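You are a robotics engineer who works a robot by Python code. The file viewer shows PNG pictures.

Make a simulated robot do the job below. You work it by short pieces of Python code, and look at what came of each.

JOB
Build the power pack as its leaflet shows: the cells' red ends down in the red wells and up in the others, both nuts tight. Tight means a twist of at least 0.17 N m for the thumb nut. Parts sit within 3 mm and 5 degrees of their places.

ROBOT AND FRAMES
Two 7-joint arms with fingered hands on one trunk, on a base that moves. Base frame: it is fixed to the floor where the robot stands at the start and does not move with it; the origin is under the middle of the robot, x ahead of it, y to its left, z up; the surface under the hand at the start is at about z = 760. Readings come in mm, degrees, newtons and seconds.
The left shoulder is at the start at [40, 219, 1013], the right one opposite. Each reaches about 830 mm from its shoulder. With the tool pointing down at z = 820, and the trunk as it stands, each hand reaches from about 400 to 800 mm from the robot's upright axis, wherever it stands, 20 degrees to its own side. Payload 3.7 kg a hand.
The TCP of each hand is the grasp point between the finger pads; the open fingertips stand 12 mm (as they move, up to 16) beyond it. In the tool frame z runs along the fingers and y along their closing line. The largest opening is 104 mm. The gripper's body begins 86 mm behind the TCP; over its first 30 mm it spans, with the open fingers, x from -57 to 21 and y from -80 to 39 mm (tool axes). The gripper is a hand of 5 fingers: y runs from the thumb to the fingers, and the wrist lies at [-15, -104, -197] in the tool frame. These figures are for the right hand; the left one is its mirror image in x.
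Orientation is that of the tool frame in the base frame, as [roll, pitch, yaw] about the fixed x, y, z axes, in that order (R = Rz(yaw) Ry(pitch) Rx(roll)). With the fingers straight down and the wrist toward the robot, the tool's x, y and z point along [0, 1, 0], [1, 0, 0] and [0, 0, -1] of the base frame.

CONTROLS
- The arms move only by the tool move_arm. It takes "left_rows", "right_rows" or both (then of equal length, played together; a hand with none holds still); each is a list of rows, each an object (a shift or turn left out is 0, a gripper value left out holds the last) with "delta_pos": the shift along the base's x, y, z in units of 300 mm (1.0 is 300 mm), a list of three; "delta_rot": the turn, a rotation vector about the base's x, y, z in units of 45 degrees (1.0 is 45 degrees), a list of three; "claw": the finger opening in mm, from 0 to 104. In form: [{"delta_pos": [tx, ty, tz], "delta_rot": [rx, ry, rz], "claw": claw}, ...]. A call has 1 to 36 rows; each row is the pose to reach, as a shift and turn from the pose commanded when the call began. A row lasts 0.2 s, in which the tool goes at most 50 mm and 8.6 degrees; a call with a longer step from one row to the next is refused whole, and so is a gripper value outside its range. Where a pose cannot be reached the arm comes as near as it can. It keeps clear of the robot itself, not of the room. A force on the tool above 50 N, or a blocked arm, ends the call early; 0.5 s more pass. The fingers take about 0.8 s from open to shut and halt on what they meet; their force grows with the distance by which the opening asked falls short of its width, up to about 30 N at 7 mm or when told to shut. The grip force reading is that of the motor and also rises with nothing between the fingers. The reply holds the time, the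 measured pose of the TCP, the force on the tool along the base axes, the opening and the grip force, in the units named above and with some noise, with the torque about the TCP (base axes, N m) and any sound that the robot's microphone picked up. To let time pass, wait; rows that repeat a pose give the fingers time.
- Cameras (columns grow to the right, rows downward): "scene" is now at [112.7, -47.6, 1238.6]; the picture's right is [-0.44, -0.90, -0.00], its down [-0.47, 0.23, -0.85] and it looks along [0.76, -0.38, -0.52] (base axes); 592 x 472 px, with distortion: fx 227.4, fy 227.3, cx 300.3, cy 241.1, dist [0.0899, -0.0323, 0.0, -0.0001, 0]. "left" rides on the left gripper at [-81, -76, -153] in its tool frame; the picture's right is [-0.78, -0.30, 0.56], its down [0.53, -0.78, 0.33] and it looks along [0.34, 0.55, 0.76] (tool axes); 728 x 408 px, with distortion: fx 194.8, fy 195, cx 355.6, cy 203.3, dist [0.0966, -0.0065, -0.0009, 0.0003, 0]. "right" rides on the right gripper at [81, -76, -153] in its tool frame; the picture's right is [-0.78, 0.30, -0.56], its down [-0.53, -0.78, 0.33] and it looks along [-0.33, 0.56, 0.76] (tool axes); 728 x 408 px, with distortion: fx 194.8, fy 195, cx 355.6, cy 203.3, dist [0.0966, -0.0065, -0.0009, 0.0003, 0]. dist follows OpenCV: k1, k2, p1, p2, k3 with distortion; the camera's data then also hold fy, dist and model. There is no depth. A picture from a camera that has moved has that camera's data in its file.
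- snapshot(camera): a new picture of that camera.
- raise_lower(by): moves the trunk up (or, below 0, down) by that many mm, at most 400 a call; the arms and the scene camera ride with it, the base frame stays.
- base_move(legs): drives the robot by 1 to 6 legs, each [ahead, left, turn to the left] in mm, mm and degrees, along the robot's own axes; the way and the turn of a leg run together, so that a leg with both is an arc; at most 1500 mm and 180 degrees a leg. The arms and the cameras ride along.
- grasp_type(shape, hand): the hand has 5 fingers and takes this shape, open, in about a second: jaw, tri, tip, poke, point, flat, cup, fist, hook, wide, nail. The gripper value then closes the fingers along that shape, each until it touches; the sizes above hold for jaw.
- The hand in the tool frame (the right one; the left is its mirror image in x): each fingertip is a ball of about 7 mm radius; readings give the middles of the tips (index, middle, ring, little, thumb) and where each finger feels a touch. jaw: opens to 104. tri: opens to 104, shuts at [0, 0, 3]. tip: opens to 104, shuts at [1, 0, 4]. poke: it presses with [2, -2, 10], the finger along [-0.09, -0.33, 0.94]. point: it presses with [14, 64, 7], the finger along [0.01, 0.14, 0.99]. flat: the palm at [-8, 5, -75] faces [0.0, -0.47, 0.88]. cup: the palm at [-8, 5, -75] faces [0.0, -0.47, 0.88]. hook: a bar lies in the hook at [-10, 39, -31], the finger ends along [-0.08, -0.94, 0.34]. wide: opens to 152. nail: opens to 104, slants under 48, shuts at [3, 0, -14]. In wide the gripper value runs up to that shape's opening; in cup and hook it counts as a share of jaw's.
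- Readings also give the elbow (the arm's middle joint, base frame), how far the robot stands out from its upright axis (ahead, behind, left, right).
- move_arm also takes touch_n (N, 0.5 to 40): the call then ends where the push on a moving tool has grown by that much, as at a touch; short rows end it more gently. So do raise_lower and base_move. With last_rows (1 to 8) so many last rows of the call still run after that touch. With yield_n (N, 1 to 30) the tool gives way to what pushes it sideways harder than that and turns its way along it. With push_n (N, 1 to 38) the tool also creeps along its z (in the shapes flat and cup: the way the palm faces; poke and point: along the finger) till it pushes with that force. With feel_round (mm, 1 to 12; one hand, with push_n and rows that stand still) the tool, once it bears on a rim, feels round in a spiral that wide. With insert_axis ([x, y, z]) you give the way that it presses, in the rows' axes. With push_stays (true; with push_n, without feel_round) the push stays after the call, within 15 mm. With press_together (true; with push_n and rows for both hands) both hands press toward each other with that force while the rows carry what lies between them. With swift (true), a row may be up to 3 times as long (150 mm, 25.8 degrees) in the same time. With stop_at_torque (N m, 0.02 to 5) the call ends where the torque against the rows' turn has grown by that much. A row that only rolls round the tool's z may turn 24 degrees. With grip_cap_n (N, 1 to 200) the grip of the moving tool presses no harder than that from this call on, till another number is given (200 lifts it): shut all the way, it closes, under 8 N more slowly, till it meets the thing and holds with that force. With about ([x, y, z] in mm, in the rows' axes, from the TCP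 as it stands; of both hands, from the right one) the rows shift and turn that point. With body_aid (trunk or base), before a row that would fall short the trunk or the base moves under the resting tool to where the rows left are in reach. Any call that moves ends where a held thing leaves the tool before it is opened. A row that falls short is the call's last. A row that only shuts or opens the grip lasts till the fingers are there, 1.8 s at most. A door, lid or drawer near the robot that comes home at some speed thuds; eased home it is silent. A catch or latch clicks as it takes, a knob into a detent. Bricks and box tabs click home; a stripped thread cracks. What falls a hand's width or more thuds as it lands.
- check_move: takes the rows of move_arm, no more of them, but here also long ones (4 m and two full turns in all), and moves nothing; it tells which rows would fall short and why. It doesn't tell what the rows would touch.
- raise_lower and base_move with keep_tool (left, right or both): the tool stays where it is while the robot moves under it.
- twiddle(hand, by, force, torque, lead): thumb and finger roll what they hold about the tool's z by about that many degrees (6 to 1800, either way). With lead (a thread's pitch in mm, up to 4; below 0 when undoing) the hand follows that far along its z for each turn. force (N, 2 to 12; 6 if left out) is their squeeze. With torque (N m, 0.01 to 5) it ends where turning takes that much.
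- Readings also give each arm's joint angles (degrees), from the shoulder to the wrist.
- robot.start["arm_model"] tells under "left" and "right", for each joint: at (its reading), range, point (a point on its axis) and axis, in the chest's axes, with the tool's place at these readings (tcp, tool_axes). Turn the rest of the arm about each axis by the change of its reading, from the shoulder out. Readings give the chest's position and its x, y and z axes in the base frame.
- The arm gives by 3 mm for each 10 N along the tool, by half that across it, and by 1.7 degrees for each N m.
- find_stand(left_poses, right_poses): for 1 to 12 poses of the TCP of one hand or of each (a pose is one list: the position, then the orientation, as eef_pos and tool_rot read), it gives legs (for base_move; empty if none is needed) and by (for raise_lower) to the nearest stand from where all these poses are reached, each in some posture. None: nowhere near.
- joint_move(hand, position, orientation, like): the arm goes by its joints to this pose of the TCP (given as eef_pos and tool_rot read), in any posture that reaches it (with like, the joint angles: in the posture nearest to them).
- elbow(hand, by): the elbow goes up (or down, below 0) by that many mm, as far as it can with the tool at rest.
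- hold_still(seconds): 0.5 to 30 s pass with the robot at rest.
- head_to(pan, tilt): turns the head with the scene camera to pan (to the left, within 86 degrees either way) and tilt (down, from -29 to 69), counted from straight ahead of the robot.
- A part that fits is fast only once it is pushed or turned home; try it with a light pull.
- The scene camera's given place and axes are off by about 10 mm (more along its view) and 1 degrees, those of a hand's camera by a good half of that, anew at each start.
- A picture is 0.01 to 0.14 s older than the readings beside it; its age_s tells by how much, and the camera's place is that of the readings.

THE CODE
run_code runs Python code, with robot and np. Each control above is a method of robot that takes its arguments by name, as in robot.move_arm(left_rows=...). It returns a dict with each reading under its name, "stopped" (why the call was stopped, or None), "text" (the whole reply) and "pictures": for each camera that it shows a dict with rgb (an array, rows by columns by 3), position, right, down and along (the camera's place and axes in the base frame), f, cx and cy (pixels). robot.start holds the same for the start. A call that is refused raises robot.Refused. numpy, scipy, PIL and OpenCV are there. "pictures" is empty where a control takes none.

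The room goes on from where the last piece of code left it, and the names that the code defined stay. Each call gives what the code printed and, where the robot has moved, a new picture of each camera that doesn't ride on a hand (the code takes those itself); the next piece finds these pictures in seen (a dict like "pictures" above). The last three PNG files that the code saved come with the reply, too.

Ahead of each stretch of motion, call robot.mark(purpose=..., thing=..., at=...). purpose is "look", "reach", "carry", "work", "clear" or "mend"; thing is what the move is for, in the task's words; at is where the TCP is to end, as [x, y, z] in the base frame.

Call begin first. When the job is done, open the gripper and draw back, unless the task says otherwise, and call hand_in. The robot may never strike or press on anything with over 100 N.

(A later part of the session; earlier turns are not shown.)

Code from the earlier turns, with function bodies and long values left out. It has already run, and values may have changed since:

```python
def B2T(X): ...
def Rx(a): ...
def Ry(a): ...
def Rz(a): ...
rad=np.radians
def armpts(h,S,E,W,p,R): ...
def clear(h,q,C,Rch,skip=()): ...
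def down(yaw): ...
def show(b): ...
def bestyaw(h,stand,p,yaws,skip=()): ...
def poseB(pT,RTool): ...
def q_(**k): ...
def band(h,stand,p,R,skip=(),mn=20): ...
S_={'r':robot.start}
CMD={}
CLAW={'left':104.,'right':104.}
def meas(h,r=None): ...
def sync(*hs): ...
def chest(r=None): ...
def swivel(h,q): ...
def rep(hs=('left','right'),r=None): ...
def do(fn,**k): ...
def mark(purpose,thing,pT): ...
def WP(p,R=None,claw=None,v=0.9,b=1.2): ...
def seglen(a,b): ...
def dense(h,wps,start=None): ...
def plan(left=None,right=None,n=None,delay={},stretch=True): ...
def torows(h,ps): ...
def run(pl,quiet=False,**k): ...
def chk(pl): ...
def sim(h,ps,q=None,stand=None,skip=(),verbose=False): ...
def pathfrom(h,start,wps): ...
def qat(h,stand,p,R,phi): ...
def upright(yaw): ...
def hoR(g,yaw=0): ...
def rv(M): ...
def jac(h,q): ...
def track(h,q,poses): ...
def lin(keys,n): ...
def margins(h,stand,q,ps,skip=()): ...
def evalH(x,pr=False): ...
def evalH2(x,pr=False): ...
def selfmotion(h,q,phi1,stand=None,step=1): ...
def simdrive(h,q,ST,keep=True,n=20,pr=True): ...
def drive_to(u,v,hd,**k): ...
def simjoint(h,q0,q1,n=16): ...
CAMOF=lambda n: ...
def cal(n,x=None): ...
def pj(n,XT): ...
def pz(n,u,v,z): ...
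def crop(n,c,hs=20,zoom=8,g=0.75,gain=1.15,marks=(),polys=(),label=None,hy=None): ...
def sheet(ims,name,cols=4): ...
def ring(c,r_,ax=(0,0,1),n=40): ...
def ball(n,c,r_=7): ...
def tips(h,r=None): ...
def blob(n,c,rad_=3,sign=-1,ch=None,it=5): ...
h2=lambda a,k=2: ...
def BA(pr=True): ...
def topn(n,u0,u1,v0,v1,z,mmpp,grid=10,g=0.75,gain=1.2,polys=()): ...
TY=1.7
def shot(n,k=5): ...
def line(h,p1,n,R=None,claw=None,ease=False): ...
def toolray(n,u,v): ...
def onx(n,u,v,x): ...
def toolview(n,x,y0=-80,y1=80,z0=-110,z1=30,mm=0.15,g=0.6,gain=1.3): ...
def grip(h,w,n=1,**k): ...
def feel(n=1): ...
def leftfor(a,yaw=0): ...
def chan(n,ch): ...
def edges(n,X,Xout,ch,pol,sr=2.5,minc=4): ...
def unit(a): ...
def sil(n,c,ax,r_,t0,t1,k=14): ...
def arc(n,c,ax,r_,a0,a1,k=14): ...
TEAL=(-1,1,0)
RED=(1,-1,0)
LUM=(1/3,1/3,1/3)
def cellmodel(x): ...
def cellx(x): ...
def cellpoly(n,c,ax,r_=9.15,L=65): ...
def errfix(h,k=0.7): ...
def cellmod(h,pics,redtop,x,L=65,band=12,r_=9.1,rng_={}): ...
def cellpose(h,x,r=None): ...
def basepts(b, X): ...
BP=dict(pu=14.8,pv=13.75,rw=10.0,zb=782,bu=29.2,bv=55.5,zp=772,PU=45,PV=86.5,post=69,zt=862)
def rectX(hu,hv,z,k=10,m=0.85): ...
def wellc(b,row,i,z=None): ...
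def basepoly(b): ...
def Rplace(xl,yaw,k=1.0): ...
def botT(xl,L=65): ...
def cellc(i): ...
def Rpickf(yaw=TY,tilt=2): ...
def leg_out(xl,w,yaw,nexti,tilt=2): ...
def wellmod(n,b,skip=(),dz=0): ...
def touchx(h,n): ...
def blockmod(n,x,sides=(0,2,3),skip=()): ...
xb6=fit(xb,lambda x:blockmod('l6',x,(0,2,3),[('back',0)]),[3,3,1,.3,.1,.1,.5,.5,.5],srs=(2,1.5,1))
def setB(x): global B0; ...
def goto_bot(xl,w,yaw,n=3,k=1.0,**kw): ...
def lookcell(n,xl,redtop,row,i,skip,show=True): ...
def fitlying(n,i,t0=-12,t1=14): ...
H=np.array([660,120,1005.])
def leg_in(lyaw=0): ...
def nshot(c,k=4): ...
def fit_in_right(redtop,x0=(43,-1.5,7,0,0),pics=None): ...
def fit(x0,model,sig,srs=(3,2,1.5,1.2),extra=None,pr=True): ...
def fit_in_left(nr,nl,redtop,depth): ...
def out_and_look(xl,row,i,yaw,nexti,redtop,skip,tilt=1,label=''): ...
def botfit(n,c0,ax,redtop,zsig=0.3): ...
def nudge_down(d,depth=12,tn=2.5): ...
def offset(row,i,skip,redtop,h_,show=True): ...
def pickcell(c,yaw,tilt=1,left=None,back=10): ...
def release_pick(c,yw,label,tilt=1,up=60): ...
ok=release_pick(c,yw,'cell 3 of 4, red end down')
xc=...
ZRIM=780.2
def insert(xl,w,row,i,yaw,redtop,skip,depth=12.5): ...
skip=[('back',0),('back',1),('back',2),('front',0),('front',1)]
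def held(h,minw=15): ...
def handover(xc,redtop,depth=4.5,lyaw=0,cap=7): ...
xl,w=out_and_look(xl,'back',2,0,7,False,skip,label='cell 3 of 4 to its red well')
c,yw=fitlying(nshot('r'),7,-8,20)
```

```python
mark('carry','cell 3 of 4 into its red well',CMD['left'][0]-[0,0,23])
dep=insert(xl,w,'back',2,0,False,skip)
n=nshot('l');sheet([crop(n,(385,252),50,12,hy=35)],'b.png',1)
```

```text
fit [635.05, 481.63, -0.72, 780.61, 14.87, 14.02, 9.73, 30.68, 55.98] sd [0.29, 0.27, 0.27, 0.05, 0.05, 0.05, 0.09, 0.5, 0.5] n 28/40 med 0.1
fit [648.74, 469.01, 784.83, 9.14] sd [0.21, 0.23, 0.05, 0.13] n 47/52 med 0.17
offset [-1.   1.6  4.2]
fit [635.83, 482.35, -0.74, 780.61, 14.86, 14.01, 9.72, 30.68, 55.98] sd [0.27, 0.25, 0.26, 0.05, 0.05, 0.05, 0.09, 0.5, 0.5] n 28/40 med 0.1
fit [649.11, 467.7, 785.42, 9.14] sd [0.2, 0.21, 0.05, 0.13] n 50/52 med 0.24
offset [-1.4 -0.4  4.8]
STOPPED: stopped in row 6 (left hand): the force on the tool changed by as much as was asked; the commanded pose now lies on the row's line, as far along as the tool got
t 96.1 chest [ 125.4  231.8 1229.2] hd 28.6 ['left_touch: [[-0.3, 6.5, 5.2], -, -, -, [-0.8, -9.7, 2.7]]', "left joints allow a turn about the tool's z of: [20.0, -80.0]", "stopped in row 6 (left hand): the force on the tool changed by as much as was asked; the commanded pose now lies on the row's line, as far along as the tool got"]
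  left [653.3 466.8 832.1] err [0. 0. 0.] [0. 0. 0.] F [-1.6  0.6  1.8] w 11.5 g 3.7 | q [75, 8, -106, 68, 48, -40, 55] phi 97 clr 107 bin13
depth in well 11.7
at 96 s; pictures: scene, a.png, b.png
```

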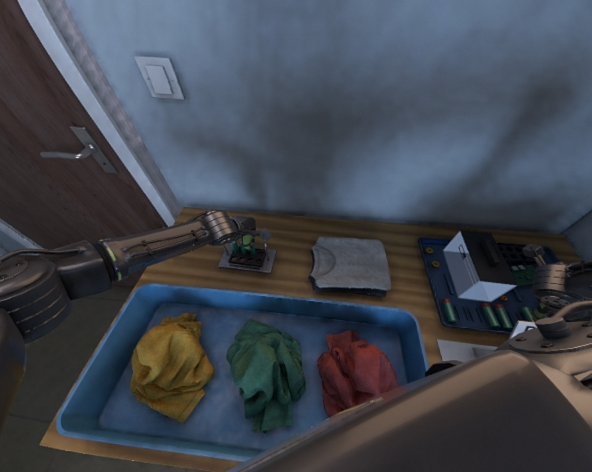

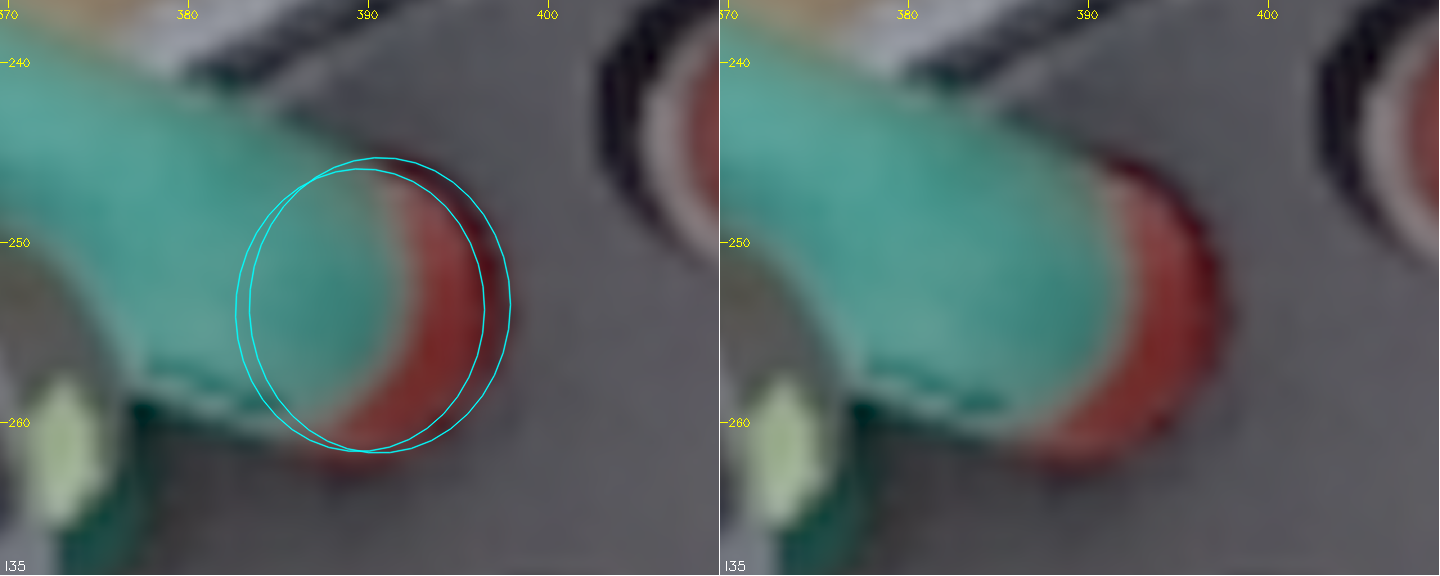

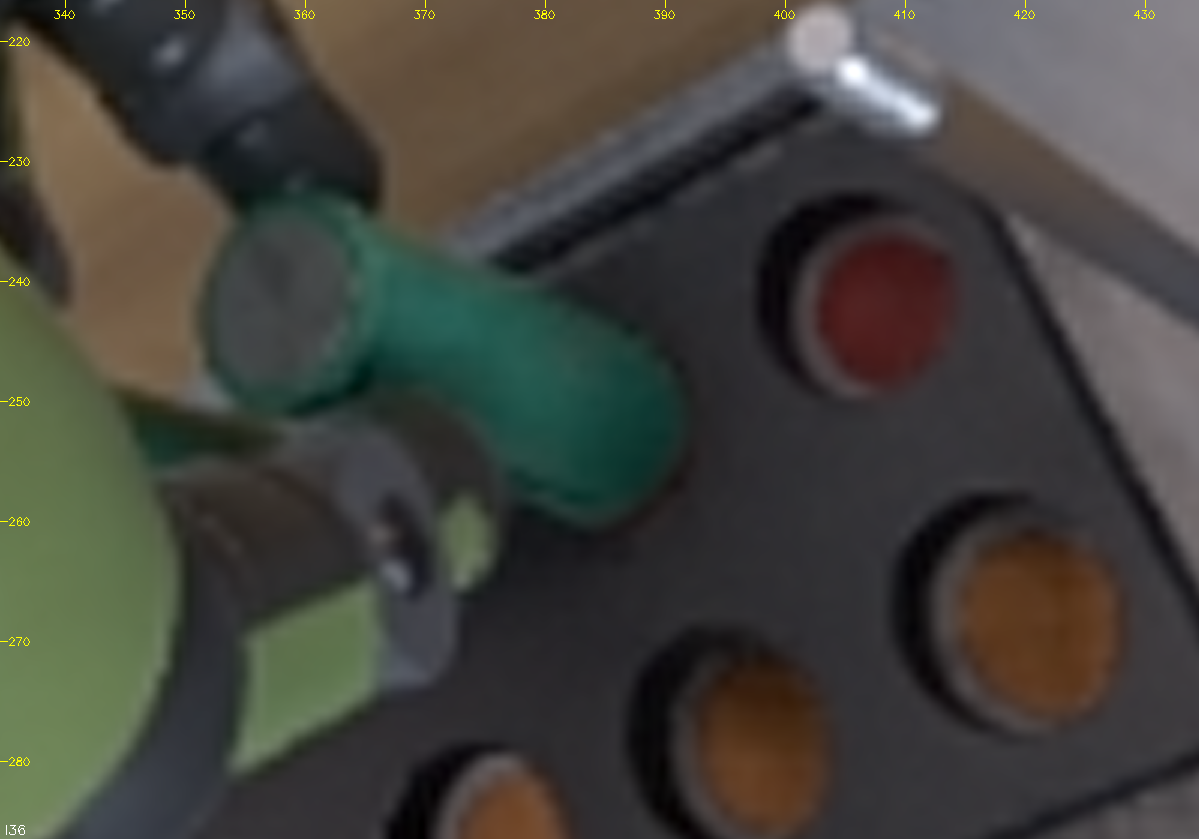

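```python
ok=release_pick(c,min(yw,2.5),'cell 4 of 4, red end down',tilt=2)
if ok:
    pl=leg_in();mark('carry','cell 4 of 4, red end down',H);r=run(pl)
    if not r['stopped']:
        xc=fit_in_right(False)
```

```text
t 98.8 chest [ 124.8  231.4 1228.1] hd 28.6 ['right_touch: [-, [-8.1, 26.8, 5.4], -, -, [3.0, -19.6, 7.4]]', "left joints allow a turn about the tool's z of: [20.0, -90.0]", "right joints allow a turn about the tool's z of: [120.0, -60.0]"]
  left [653.  465.6 893.3] err [-0.2 -1.2  1.2] [-0.  0.  0.] F [-0.2  0.2 -0.2] w 24.3 g 0.2 | q [80, 11, -103, 75, 52, -46, 54] phi 96 clr 143 bin14
  right [ 538.1 -338.   779.3] err [-2.2 -2.3  2.4] [ 0.1 -0.3  0.5] F [-1.   0.8  5. ] w 19.7 g 0.0 | q [18, 95, -88, 91, 44, -52, 152] phi 155 clr 9 handle16
t 100.0 chest [ 124.8  231.6 1228.1] hd 28.6 ['left_mean force: [0.4, -0.02, -0.09]', 'right_mean force: [-0.26, 0.46, 4.63]', 'right_touch: [[9.3, 9.5, 4.4], [-7.8, 28.7, 2.2], -, -, [-0.9, -8.7, 4.8]]', "right joints allow a turn about the tool's z of: [120.0, -60.0]"]
  right [ 537.9 -337.5  779.1] err [-2.4 -1.9  2.2] [ 0.1 -0.3  0.5] F [-0.6 -0.2  4.8] w 13.9 g 4.9 | q [18, 95, -88, 91, 44, -52, 152] phi 155 clr 9 handle16
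[777.1 777.5 774.5]
 sim right 21 rows: clr 11 handle16 @0 lim 16@17 err 0.0 dq 6 end [32, 103, -58, 126, 37, -18, 110] phi 113
 sim left 21 rows: clr 145 bin14 @0 lim 17@20 err 0.1 dq 2 end [75, -6, -83, 72, 69, -34, 68] phi 74
t 105.4 chest [ 125.6  231.4 1227.8] hd 28.6 ['right_touch: [[8.7, 8.0, 4.5], [-8.0, 8.7, 4.7], -, -, [0.4, -9.6, 4.1]]', "left joints allow a turn about the tool's z of: [10.0, -60.0]", "right joints allow a turn about the tool's z of: [120.0, -360.0]"]
  left [ 659.3  176.3 1043.9] err [-0.7 -0.3  0.6] [-0.   0.1  0. ] F [ 0.1 -0.7  0.8] w 26.7 g 0.1 | q [78, -5, -87, 73, 71, -31, 70] phi 80 clr 196 wall15
  right [ 658.1  118.2 1003.4] err [-1.9 -1.8 -1.6] [ 0.3 -0.1  0.6] F [ 1.1 -0.6 -0.4] w 13.9 g 4.9 | q [33, 104, -59, 126, 36, -16, 110] phi 114 clr 94 shelf5
fit [44.87, 0.39, 5.53, -0.0, -0.02, -1.5, -0.9, -0.29] sd [0.25, 0.37, 0.74, 0.01, 0.01, 0.37, 0.65, 0.7] n 108/118 med 0.14
at 105 s; pictures: scene, a.png
```

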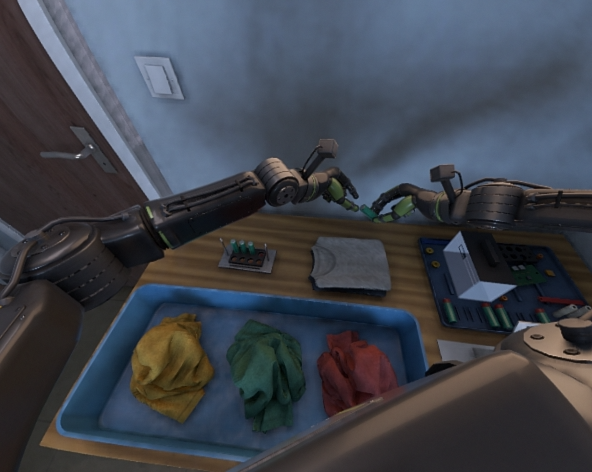

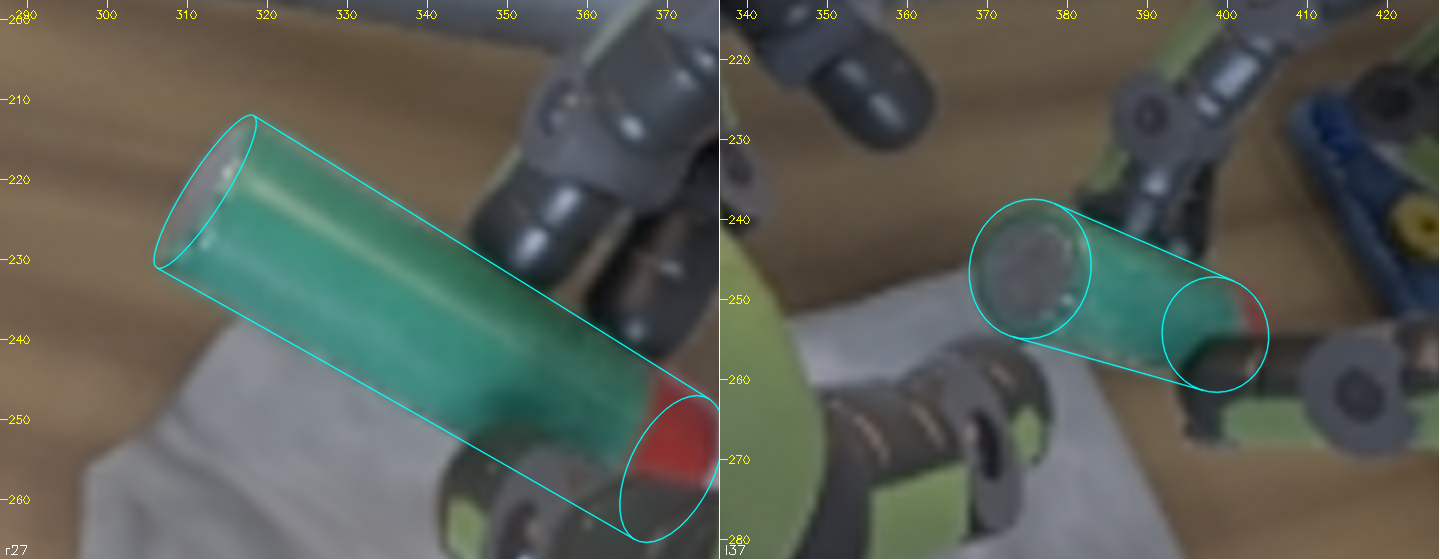

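```python
mark('reach','top of cell 4',cellpose('right',xc)[0])
xl=handover(xc,False,5.5)
skip=[('back',0),('back',1),('back',2),('back',3),('front',0),('front',1)]
ROLL=-3
def Rpickf(yaw=TY,tilt=2): return Rz(rad(yaw))@Ry(rad(tilt))@Rx(rad(ROLL))@down(-90)
if xl is not None:
    xl,w=out_and_look(xl,'back',3,0,8,False,skip,tilt=3,label='cell 4 of 4 to its red well')
    c,yw=fitlying(nshot('r'),8,-8,18)
```

```text
fit [-2.11, -3.71, -5.31, 0.0, -0.01] sd [0.46, 0.51, 0.49, 0.02, 0.02] n 27/42 med 0.07
t 107.7 chest [ 125.7  231.3 1227.8] hd 28.6 ['left_mean force: [-0.05, 0.01, 0.12]', 'left_touch: [[-0.4, 8.4, 4.1], -, -, -, [-0.5, -10.3, 2.8]]', 'right_mean force: [-0.08, 0.17, -0.31]', 'right_touch: [[9.1, 8.0, 5.7], [-7.9, 8.3, 4.8], -, -, [0.1, -8.5, 5.0]]', "left joints allow a turn about the tool's z of: [10.0, -50.0]"]
  left [ 658.8  153.3 1023.2] err [1.4 1.4 0.1] [-0.  -0.3 -0. ] F [ 1.5  0.3 -0.8] w 14.9 g 6.8 | q [76, -9, -89, 71, 64, -30, 76] phi 79 clr 199 wall15
t 109.0 chest [ 125.7  231.3 1227.8] hd 28.6 ['left_mean force: [0.13, -0.15, -0.02]', 'left_touch: [[0.5, 8.3, 4.1], -, -, -, [-1.7, -8.5, 3.2]]', 'right_mean force: [-0.15, 0.32, 0.02]', "right joints allow a turn about the tool's z of: [120.0, -360.0]"]
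  right [ 658.   118.4 1003.4] err [-2.  -1.6 -1.6] [ 0.4 -0.1  0.6] F [ 0.2 -0.4 -0.2] w 25.7 g 0.0 | q [33, 104, -59, 126, 36, -16, 110] phi 113 clr 94 shelf5
fit [-0.57, -2.1, -2.81, 0.04, -0.03, 0.39, 1.98, -1.73] sd [0.6, 0.58, 0.87, 0.01, 0.01, 0.57, 0.42, 0.76] n 99/140 med 0.09
 sim left 18 rows: clr 119 bin14 @13 lim 14@0 err 0.0 dq 4 end [79, 8, -108, 71, 52, -40, 59] phi 100
 sim right 18 rows: clr 47 leaf10 @17 lim 17@2 err 0.0 dq 6 end [19, 102, -89, 88, 55, -44, 139] phi 157
t 113.2 chest [ 124.4  231.1 1229.7] hd 28.6 ['left_touch: [[0.1, 8.0, 3.9], -, -, -, [-1.3, -9.3, 2.8]]', "left joints allow a turn about the tool's z of: [10.0, -80.0]", "right joints allow a turn about the tool's z of: [90.0, -60.0]"]
  left [653.1 441.2 855.4] err [ 0.8  0.5 -1.4] [-0.  -0.2 -0.4] F [-0.7  0.5 -0.5] w 13.9 g 6.7 | q [78, 8, -107, 71, 52, -40, 58] phi 99 clr 118 bin14
  right [ 535.4 -373.7  814.2] err [-4.6 -2.7 -0.3] [ 0.4 -0.5  0.3] F [-0.4 -1.1 -0.5] w 23.1 g 0.0 | q [19, 102, -90, 88, 54, -42, 141] phi 158 clr 42 leaf10
fit [-0.74, -2.2, -2.67, 0.01, -0.02] sd [0.34, 0.4, 0.36, 0.01, 0.01] n 48/70 med 0.12
fit [634.27, 482.22, -0.75, 780.61, 14.86, 14.01, 9.71, 30.68, 55.98] sd [0.28, 0.23, 0.29, 0.05, 0.05, 0.05, 0.08, 0.5, 0.5] n 25/32 med 0.09
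bottom-well [ 2.8 -1.5 12.5] axis [-0.9  3.3 99.9]
fit [-371.33, 2.32] sd [0.24, 1.09] n 28/28 med 0.09
at 113 s; pictures: scene, b.png, a.png
```

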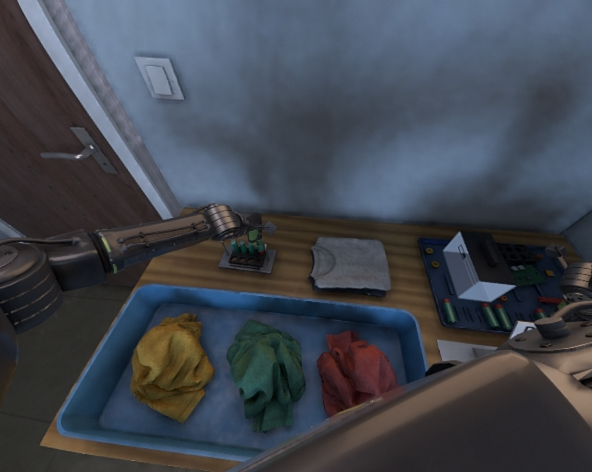

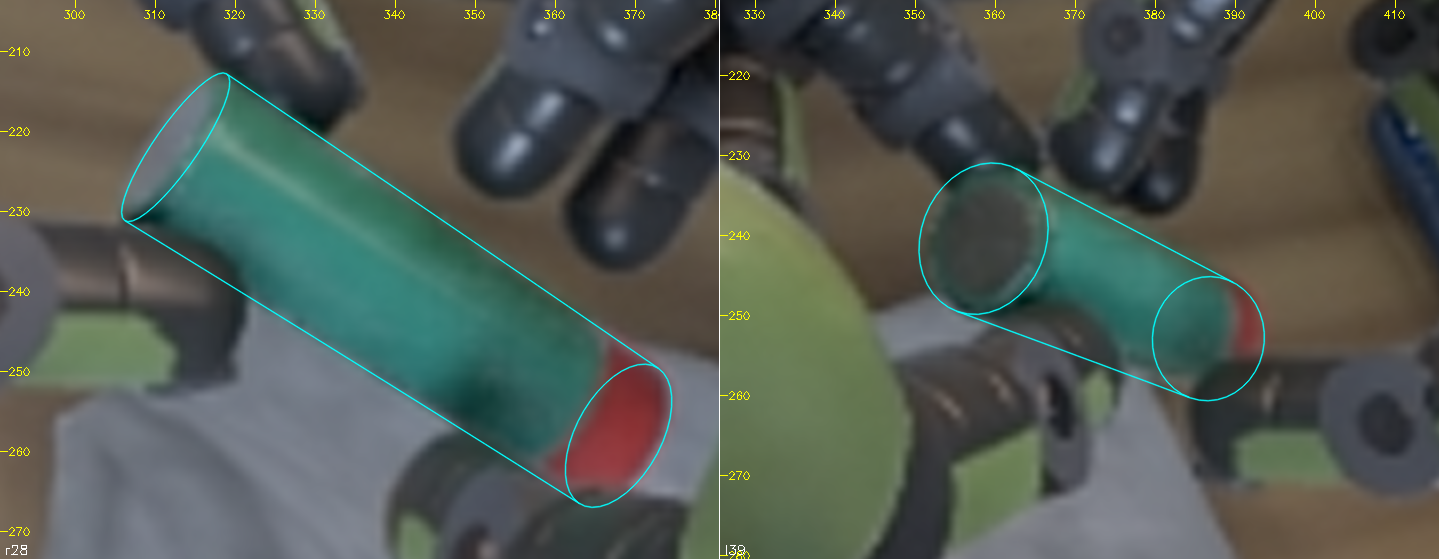

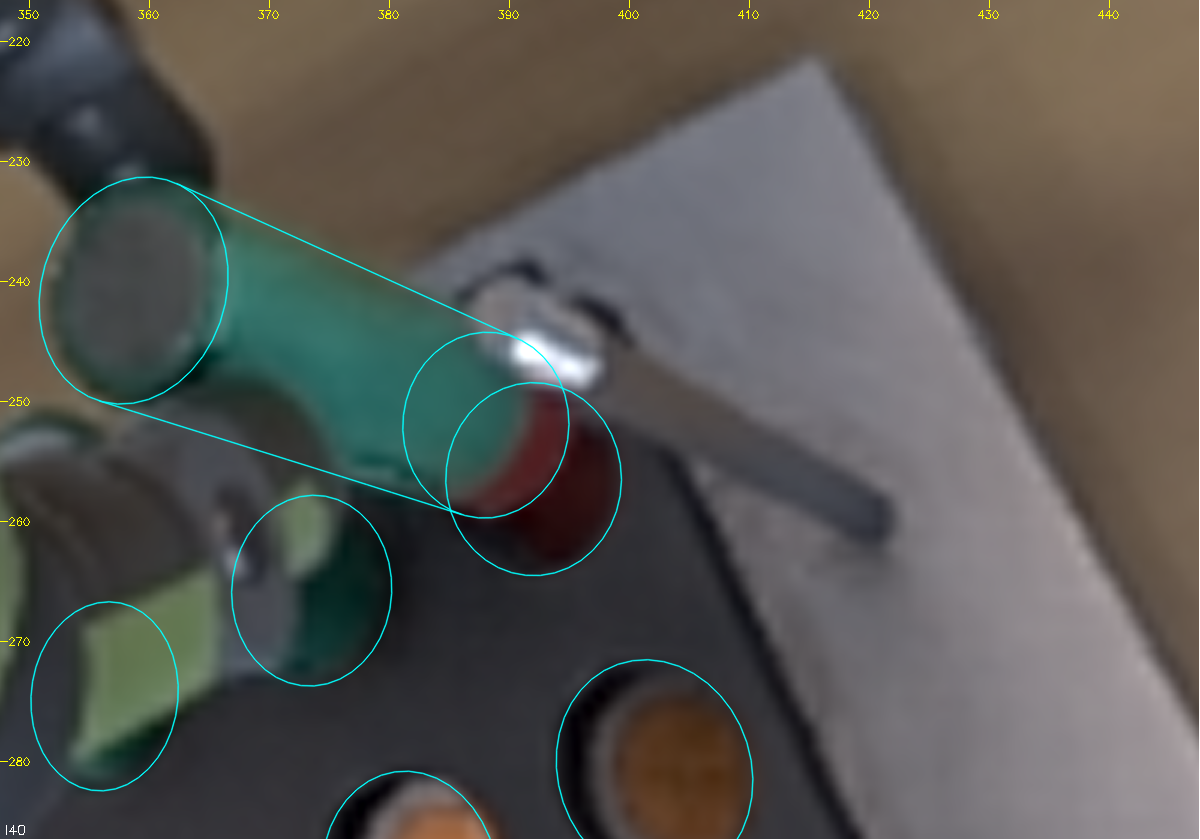

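```python
mark('carry','cell 4 of 4 into its red well',CMD['left'][0]-[0,0,23])
goto_bot(xl,w*[1,1,0]+[0,0,ZRIM+2.8],0,quiet=True)
ct,ax=cellpose('left',xl);h_=(ct-ax*65)[2]-ZRIM
d=offset('back',3,skip,False,h_)
```

```text
fit [636.4, 482.0, -0.73, 780.61, 14.85, 14.01, 9.74, 30.68, 55.98] sd [0.3, 0.23, 0.29, 0.05, 0.05, 0.05, 0.08, 0.5, 0.5] n 24/32 med 0.07
fit [650.21, 439.0, 785.84, 9.13] sd [0.23, 0.22, 0.05, 0.14] n 42/52 med 0.19
offset [-0.5 -0.8  5.2]
at 114 s; pictures: scene, a.png
```

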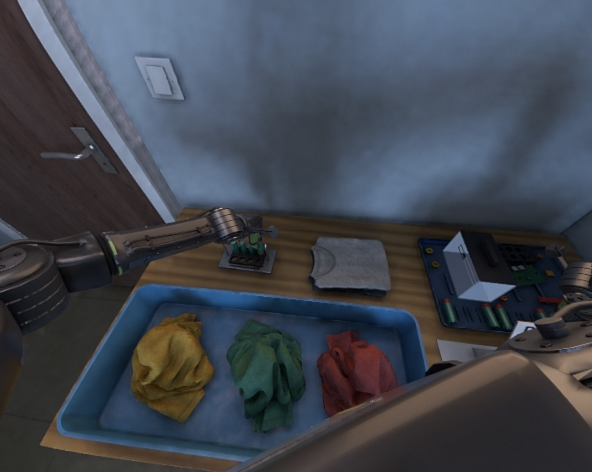

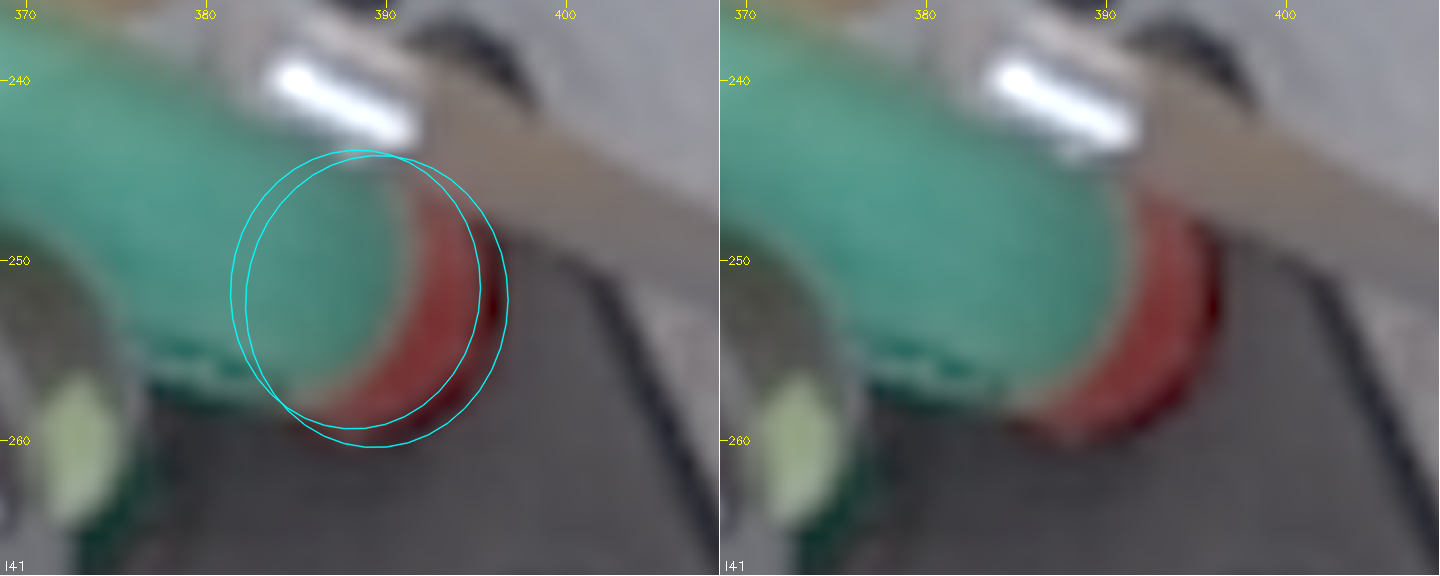

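```python
went=nudge_down([0.3,0.6],17.5,2.2)
n=nshot('l');sheet([crop(n,(385,252),50,12,hy=35)],'b.png',1)
```

```text
STOPPED: stopped in row 6 (left hand): the force on the tool changed by as much as was asked; the commanded pose now lies on the row's line, as far along as the tool got
t 116.0 chest [ 124.9  230.8 1229. ] hd 28.6 ['left_touch: [[-0.2, 7.7, 3.8], -, -, -, [-1.8, -8.2, 3.9]]', "left joints allow a turn about the tool's z of: [10.0, -80.0]", "stopped in row 6 (left hand): the force on the tool changed by as much as was asked; the commanded pose now lies on the row's line, as far along as the tool got"]
  left [651.1 441.5 830.5] err [0. 0. 0.] [0. 0. 0.] F [ 0.5 -0.6  2.6] w 13.9 g 7.0 | q [77, 6, -110, 68, 49, -39, 60] phi 101 clr 105 bin13
went 17.3
at 116 s; pictures: scene, b.png
```

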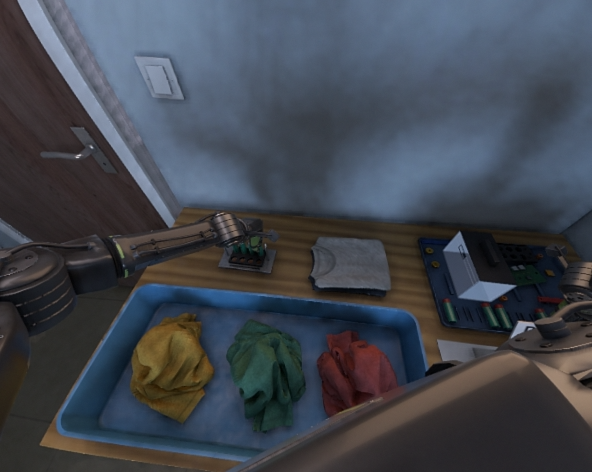

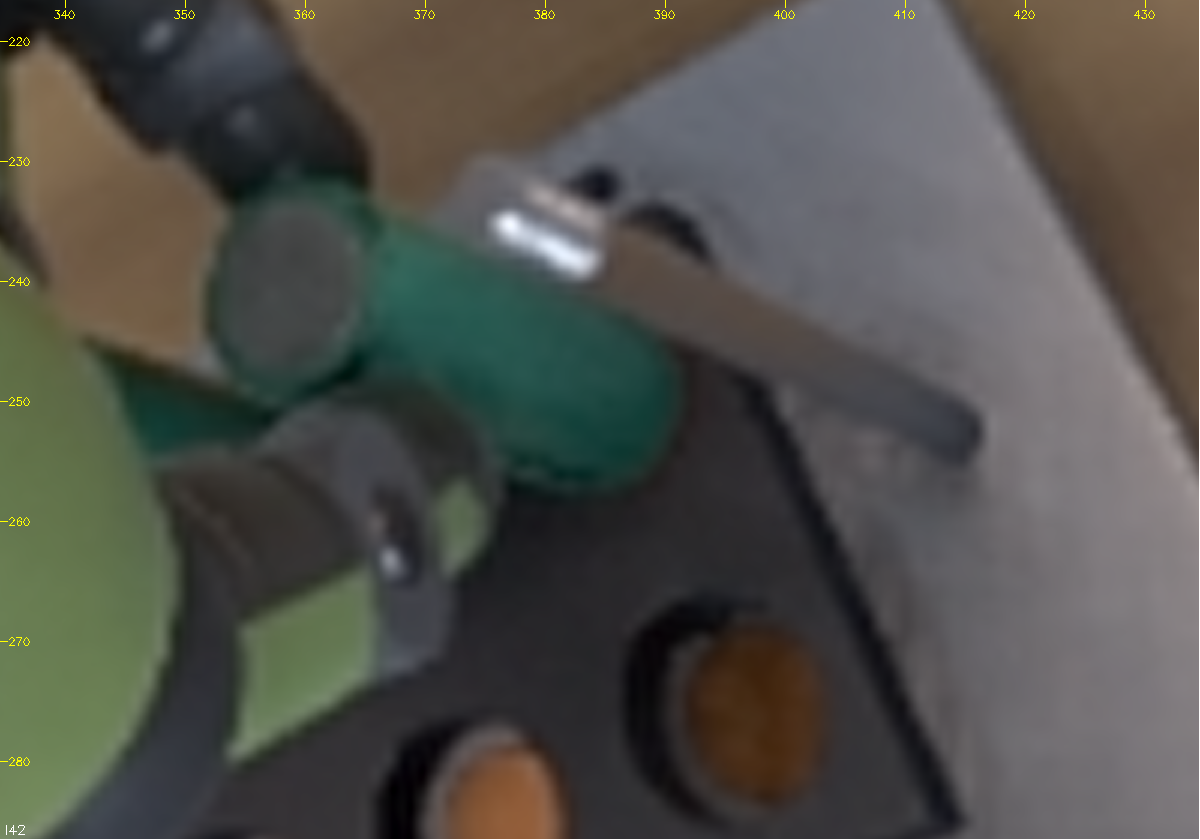

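```python
ok=release_pick(c,yw,'cell 1 of 4, red end up',tilt=3)
def edgemod(n,b,bu,bv,zp,zb,PU,PV,sides,psides=(),span={}):
    cam=B2T(cal(n)['position']);cl=Rz(-rad(b[2]))@(cam-[b[0],b[1],0]);facing=[cl[0]>bu,cl[1]>bv,cl[0]<-bu,cl[1]<-bv];out=[]
    for k in sides:
        E=rectX(bu,bv,zp if facing[k] else zb,14,0.9)[k];sl=span.get(k,slice(None));out.append((n,basepts(b,E[0][sl]),basepts(b,E[1][sl]),LUM,-1,12))
    for k in psides:
        E=rectX(PU,PV,zp,14,0.9)[k];sl=span.get(k+4,slice(None));out.append((n,basepts(b,E[0][sl]),basepts(b,E[1][sl]),(-1,0,1),1,6))
    return out
skips={'l6':[('back',0)],'l24':[('back',0),('back',1),('front',0)],'l33':[('back',0),('back',1),('back',2),('front',0),('front',1)],'l9':[('back',0),('front',0)]}
for n,sk in skips.items():
    y=fit(xb6,lambda x:blockmod(n,x,(),sk),[2,2,.3,.05,.05,.05,.1,.5,.5],srs=(2,1.5,1),pr=False)
    z=fit([29.5,56,45,87],lambda x:edgemod(n,y[:3],x[0],x[1],771,780.6,x[2],x[3],(2,3),(2,3),{2:slice(0,9)}),[2,2,2,2],srs=(2.5,1.5))
    z=fit([29.5,56,45,87],lambda x:edgemod(n,y[:3],x[0],x[1],771,780.6,x[2],x[3],(0,),(0,),{0:slice(0,5),4:slice(0,4)}),[2,2,2,2],srs=(2.5,1.5))
```

```text
t 119.3 chest [ 124.7  231.2 1229. ] hd 28.6 ['right_touch: [-, -, -, -, [2.0, -19.9, 7.5]]', "left joints allow a turn about the tool's z of: [20.0, -80.0]", "right joints allow a turn about the tool's z of: [80.0, -40.0]"]
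  left [650.2 441.8 892.8] err [-1.   0.2  2.3] [-0. -0.  0.] F [-0.2 -0.2  0.3] w 23.7 g 0.1 | q [82, 9, -106, 76, 54, -44, 58] phi 100 clr 141 bin14
  right [ 537.2 -375.2  777.6] err [-5.6 -5.6  2.1] [ 0.2 -0.5  0.3] F [ 0.3 -1.1  4.5] w 21.2 g 0.0 | q [18, 96, -91, 82, 53, -41, 143] phi 160 clr 30 cover16
t 120.5 chest [ 124.7  231.1 1230.3] hd 28.6 ['left_mean force: [-0.08, -0.2, 0.11]', 'right_mean force: [0.13, -0.39, 5.26]', 'right_touch: [[8.7, 9.3, 6.4], [-6.6, 9.8, 9.1], -, -, [0.1, -11.8, 5.5]]', "right joints allow a turn about the tool's z of: [80.0, -40.0]"]
  right [ 536.9 -375.1  778.1] err [-5.9 -5.5  2.6] [ 0.1 -0.4  0.3] F [ 0.7 -0.3  4.8] w 13.8 g 5.0 | q [18, 95, -91, 82, 52, -41, 143] phi 160 clr 29 cover16
[774.6 775.9 774.2]
fit [29.99, 55.94, 46.57, 88.26] sd [0.17, 0.14, 0.14, 0.21] n 50/51 med 0.11
fit [30.01, 56.0, 46.06, 87.0] sd [0.29, 2.0, 0.36, 2.0] n 9/9 med 0.02
fit [29.82, 56.08, 46.53, 88.62] sd [0.17, 0.14, 0.14, 0.23] n 51/51 med 0.1
fit [30.2, 56.0, 46.23, 87.0] sd [0.3, 2.0, 0.42, 2.0] n 9/9 med 0.08
fit [29.65, 55.87, 46.2, 88.85] sd [0.19, 0.17, 0.17, 0.21] n 51/51 med 0.1
fit [30.36, 56.0, 46.06, 87.0] sd [0.53, 2.0, 0.35, 2.0] n 8/9 med 0.01
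fit [30.15, 55.84, 46.79, 88.19] sd [0.19, 0.16, 0.15, 0.26] n 49/51 med 0.06
fit [29.75, 56.0, 45.93, 87.0] sd [0.32, 2.0, 0.43, 2.0] n 9/9 med 0.11
at 120 s; pictures: scene
```

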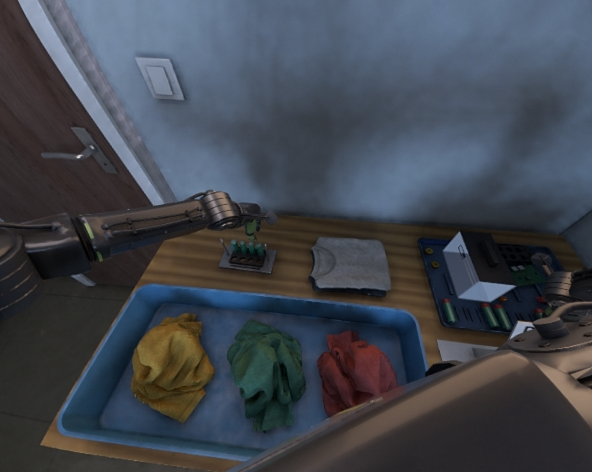

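```python
n=nshot('r');sheet([crop(n,(350,245),50,7,hy=45)],'b.png',1);print(S_['r']['right_fingertips'],ok)
BP.update(bu=30,bv=56,PU=46.3,PV=88.4,zp=771)
```

```text
[[9.3, 12.3, 3.7], [-8.3, 12.5, 3.2], [-24.6, -6.8, -61.2], [-35.9, -8.6, -65.6], [-0.5, -16.0, 3.1]] True
at 120 s; pictures: b.png
```

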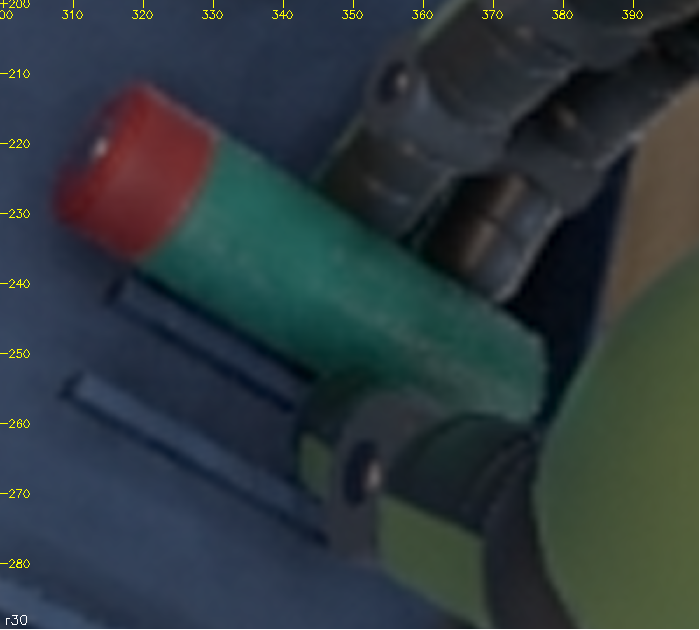

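```python
pl=leg_in();mark('carry','cell 1 of 4, red end up',H);r=run(pl)
if not r['stopped']: xc=fit_in_right(True)
```

```text
sim right 21 rows: clr 32 cover16 @0 lim 17@17 err 0.0 dq 6 end [34, 102, -60, 126, 37, -18, 110] phi 112
 sim left 21 rows: clr 143 bin14 @0 lim 17@20 err 0.1 dq 2 end [78, -6, -87, 72, 71, -31, 70] phi 80
t 125.8 chest [ 126.5  231.9 1227.5] hd 28.6 ['right_touch: [[9.4, 8.3, 5.5], [-9.3, 8.5, 5.6], -, -, [-0.5, -9.8, 4.7]]', "left joints allow a turn about the tool's z of: [10.0, -60.0]", "right joints allow a turn about the tool's z of: [120.0, -360.0]"]
  left [ 659.4  177.7 1045.4] err [-0.6  1.1  2.1] [ 0.2 -0.1 -0. ] F [1.4 0.  0. ] w 25.8 g 0.0 | q [78, -5, -87, 73, 71, -32, 70] phi 79 clr 196 wall15
  right [ 656.1  116.6 1005.8] err [-3.9 -3.4  0.8] [ 0.7 -0.1  0.7] F [ 1.1 -0.   0.1] w 13.5 g 5.4 | q [35, 104, -62, 127, 37, -16, 110] phi 114 clr 93 shelf5
fit [43.0, -0.47, 6.59, 0.02, 0.07, -0.23, -1.74, 0.18] sd [0.23, 0.35, 0.68, 0.01, 0.02, 0.33, 0.61, 0.69] n 102/132 med 0.12
at 126 s; pictures: scene, a.png
```

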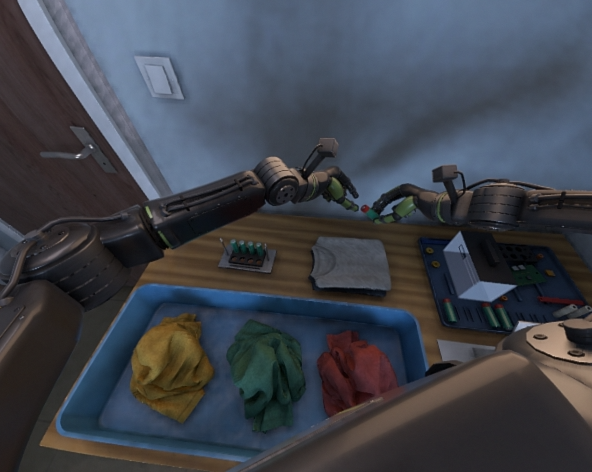

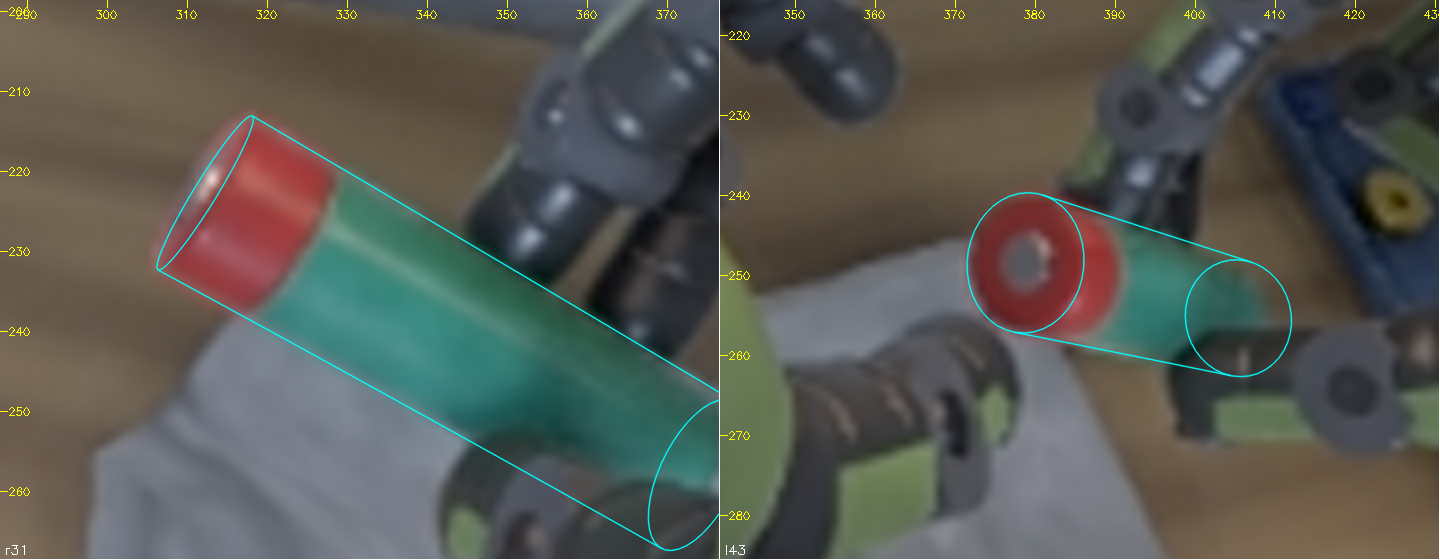

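```python
def fit_in_right(redtop,x0=(43,-1,6.5,0,0),pics=None):
    nr,nl=pics or (nshot('r'),nshot('l'))
    def m(x):
        p,R=meas('right');ax=R@unit([1,x[3],x[4]]);out=[]
        for n,t0,c in ((nr,-27,p+R@x[:3]),(nl,-24,p+R@x[:3]+x[5:8])):
            out+=[(n,X,Xo,TEAL,1,12) for X,Xo in sil(n,c,ax,9.1,t0,-14)]
            out+=[(n,X,Xo,RED,1,12) for X,Xo in sil(n,c,ax,9.1,-9,-2,5)]
            out.append((n,*arc(n,c,ax,8.8,110,250),RED,1,8))
            X,Xo=arc(n,c-ax*x[8],ax,9.1,-55,55);out.append((n,X,X-ax,RED,1,20))
        X,Xo=arc(nl,c-ax*64.4,ax,9.0,-70,70,16);k=pj(nl,X)[:,1]<pj(nl,c-ax*64.4)[0,1];out.append((nl,X[:7],Xo[:7],TEAL,1,10) if k[0] else (nl,X[-7:],Xo[-7:],TEAL,1,10))
        return out
    x=fit(list(x0)+[0,0,0,11],m,[4,3,4,.04,.04,.8,.8,.8,1],srs=(5,3,1.5,1.2),extra=lambda x:(x[1:3]-x[3:5]*x[0]-[-0.7,6])/[1.2,2])
    ct,ax=cellpose('right',x)
    sheet([crop(nr,pj(nr,ct-ax*20)[0],45,8,hy=35,polys=cellpoly(nr,ct,ax)),crop(nl,pj(nl,ct-ax*20)[0],45,8,hy=35,polys=cellpoly(nl,ct+x[5:8],ax))],'a.png',2)
    return x
xc=fit_in_right(True,pics=('r31','l43'))
cellmod.__defaults__=(64.7,float(np.clip(xc[8],10.4,12)),9.1,{})
if abs(xc[4])<0.05:
    mark('reach','top of cell 5',cellpose('right',xc)[0]);xl=handover(xc,True,5.0)
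```

```text
fit [42.87, -1.12, 5.21, -0.01, 0.0, -0.14, -0.92, 0.2, 9.32] sd [0.23, 0.37, 0.72, 0.01, 0.01, 0.33, 0.64, 0.68, 0.24] n 106/139 med 0.07
fit [0.28, -0.39, -4.9, 0.0, 0.0] sd [0.32, 0.35, 0.48, 0.02, 0.02] n 33/56 med 0.12
t 128.2 chest [ 126.4  231.8 1227.5] hd 28.6 ['left_mean force: [0.45, -0.27, 0.16]', 'left_touch: [[0.6, 7.3, 5.6], -, -, -, [-0.1, -10.1, 2.8]]', 'right_mean force: [-0.34, 0.43, -0.11]', 'right_touch: [[8.7, 7.0, 5.3], [-8.6, 7.6, 5.4], -, -, [-1.5, -10.2, 5.4]]', "left joints allow a turn about the tool's z of: [10.0, -50.0]"]
  left [ 654.3  147.6 1024. ] err [-0.7  0.3 -0. ] [-0.1  0.2  0.2] F [ 0.4 -0.8 -0.3] w 12.3 g 7.1 | q [75, -9, -88, 72, 60, -31, 79] phi 78 clr 203 wall15
t 129.5 chest [ 126.4  231.8 1227.5] hd 28.6 ['left_mean force: [0.26, -0.21, -0.04]', 'left_touch: [[-0.2, 8.1, 3.9], -, -, -, [0.4, -10.1, 2.7]]', 'right_mean force: [-0.13, 0.22, -0.1]', "right joints allow a turn about the tool's z of: [120.0, -360.0]"]
  right [ 656.2  116.5 1005.9] err [-3.8 -3.5  0.9] [ 0.7 -0.1  0.7] F [ 0.6 -0.2  0.7] w 25.5 g 0.0 | q [35, 104, -62, 127, 37, -16, 110] phi 114 clr 93 shelf5
fit [-0.56, -1.99, -5.64, 0.04, -0.02, -0.05, 1.89, -2.25] sd [0.47, 0.46, 0.84, 0.01, 0.01, 0.59, 0.42, 0.72] n 92/140 med 0.1
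at 129 s; pictures: scene, a.png, b.png
```

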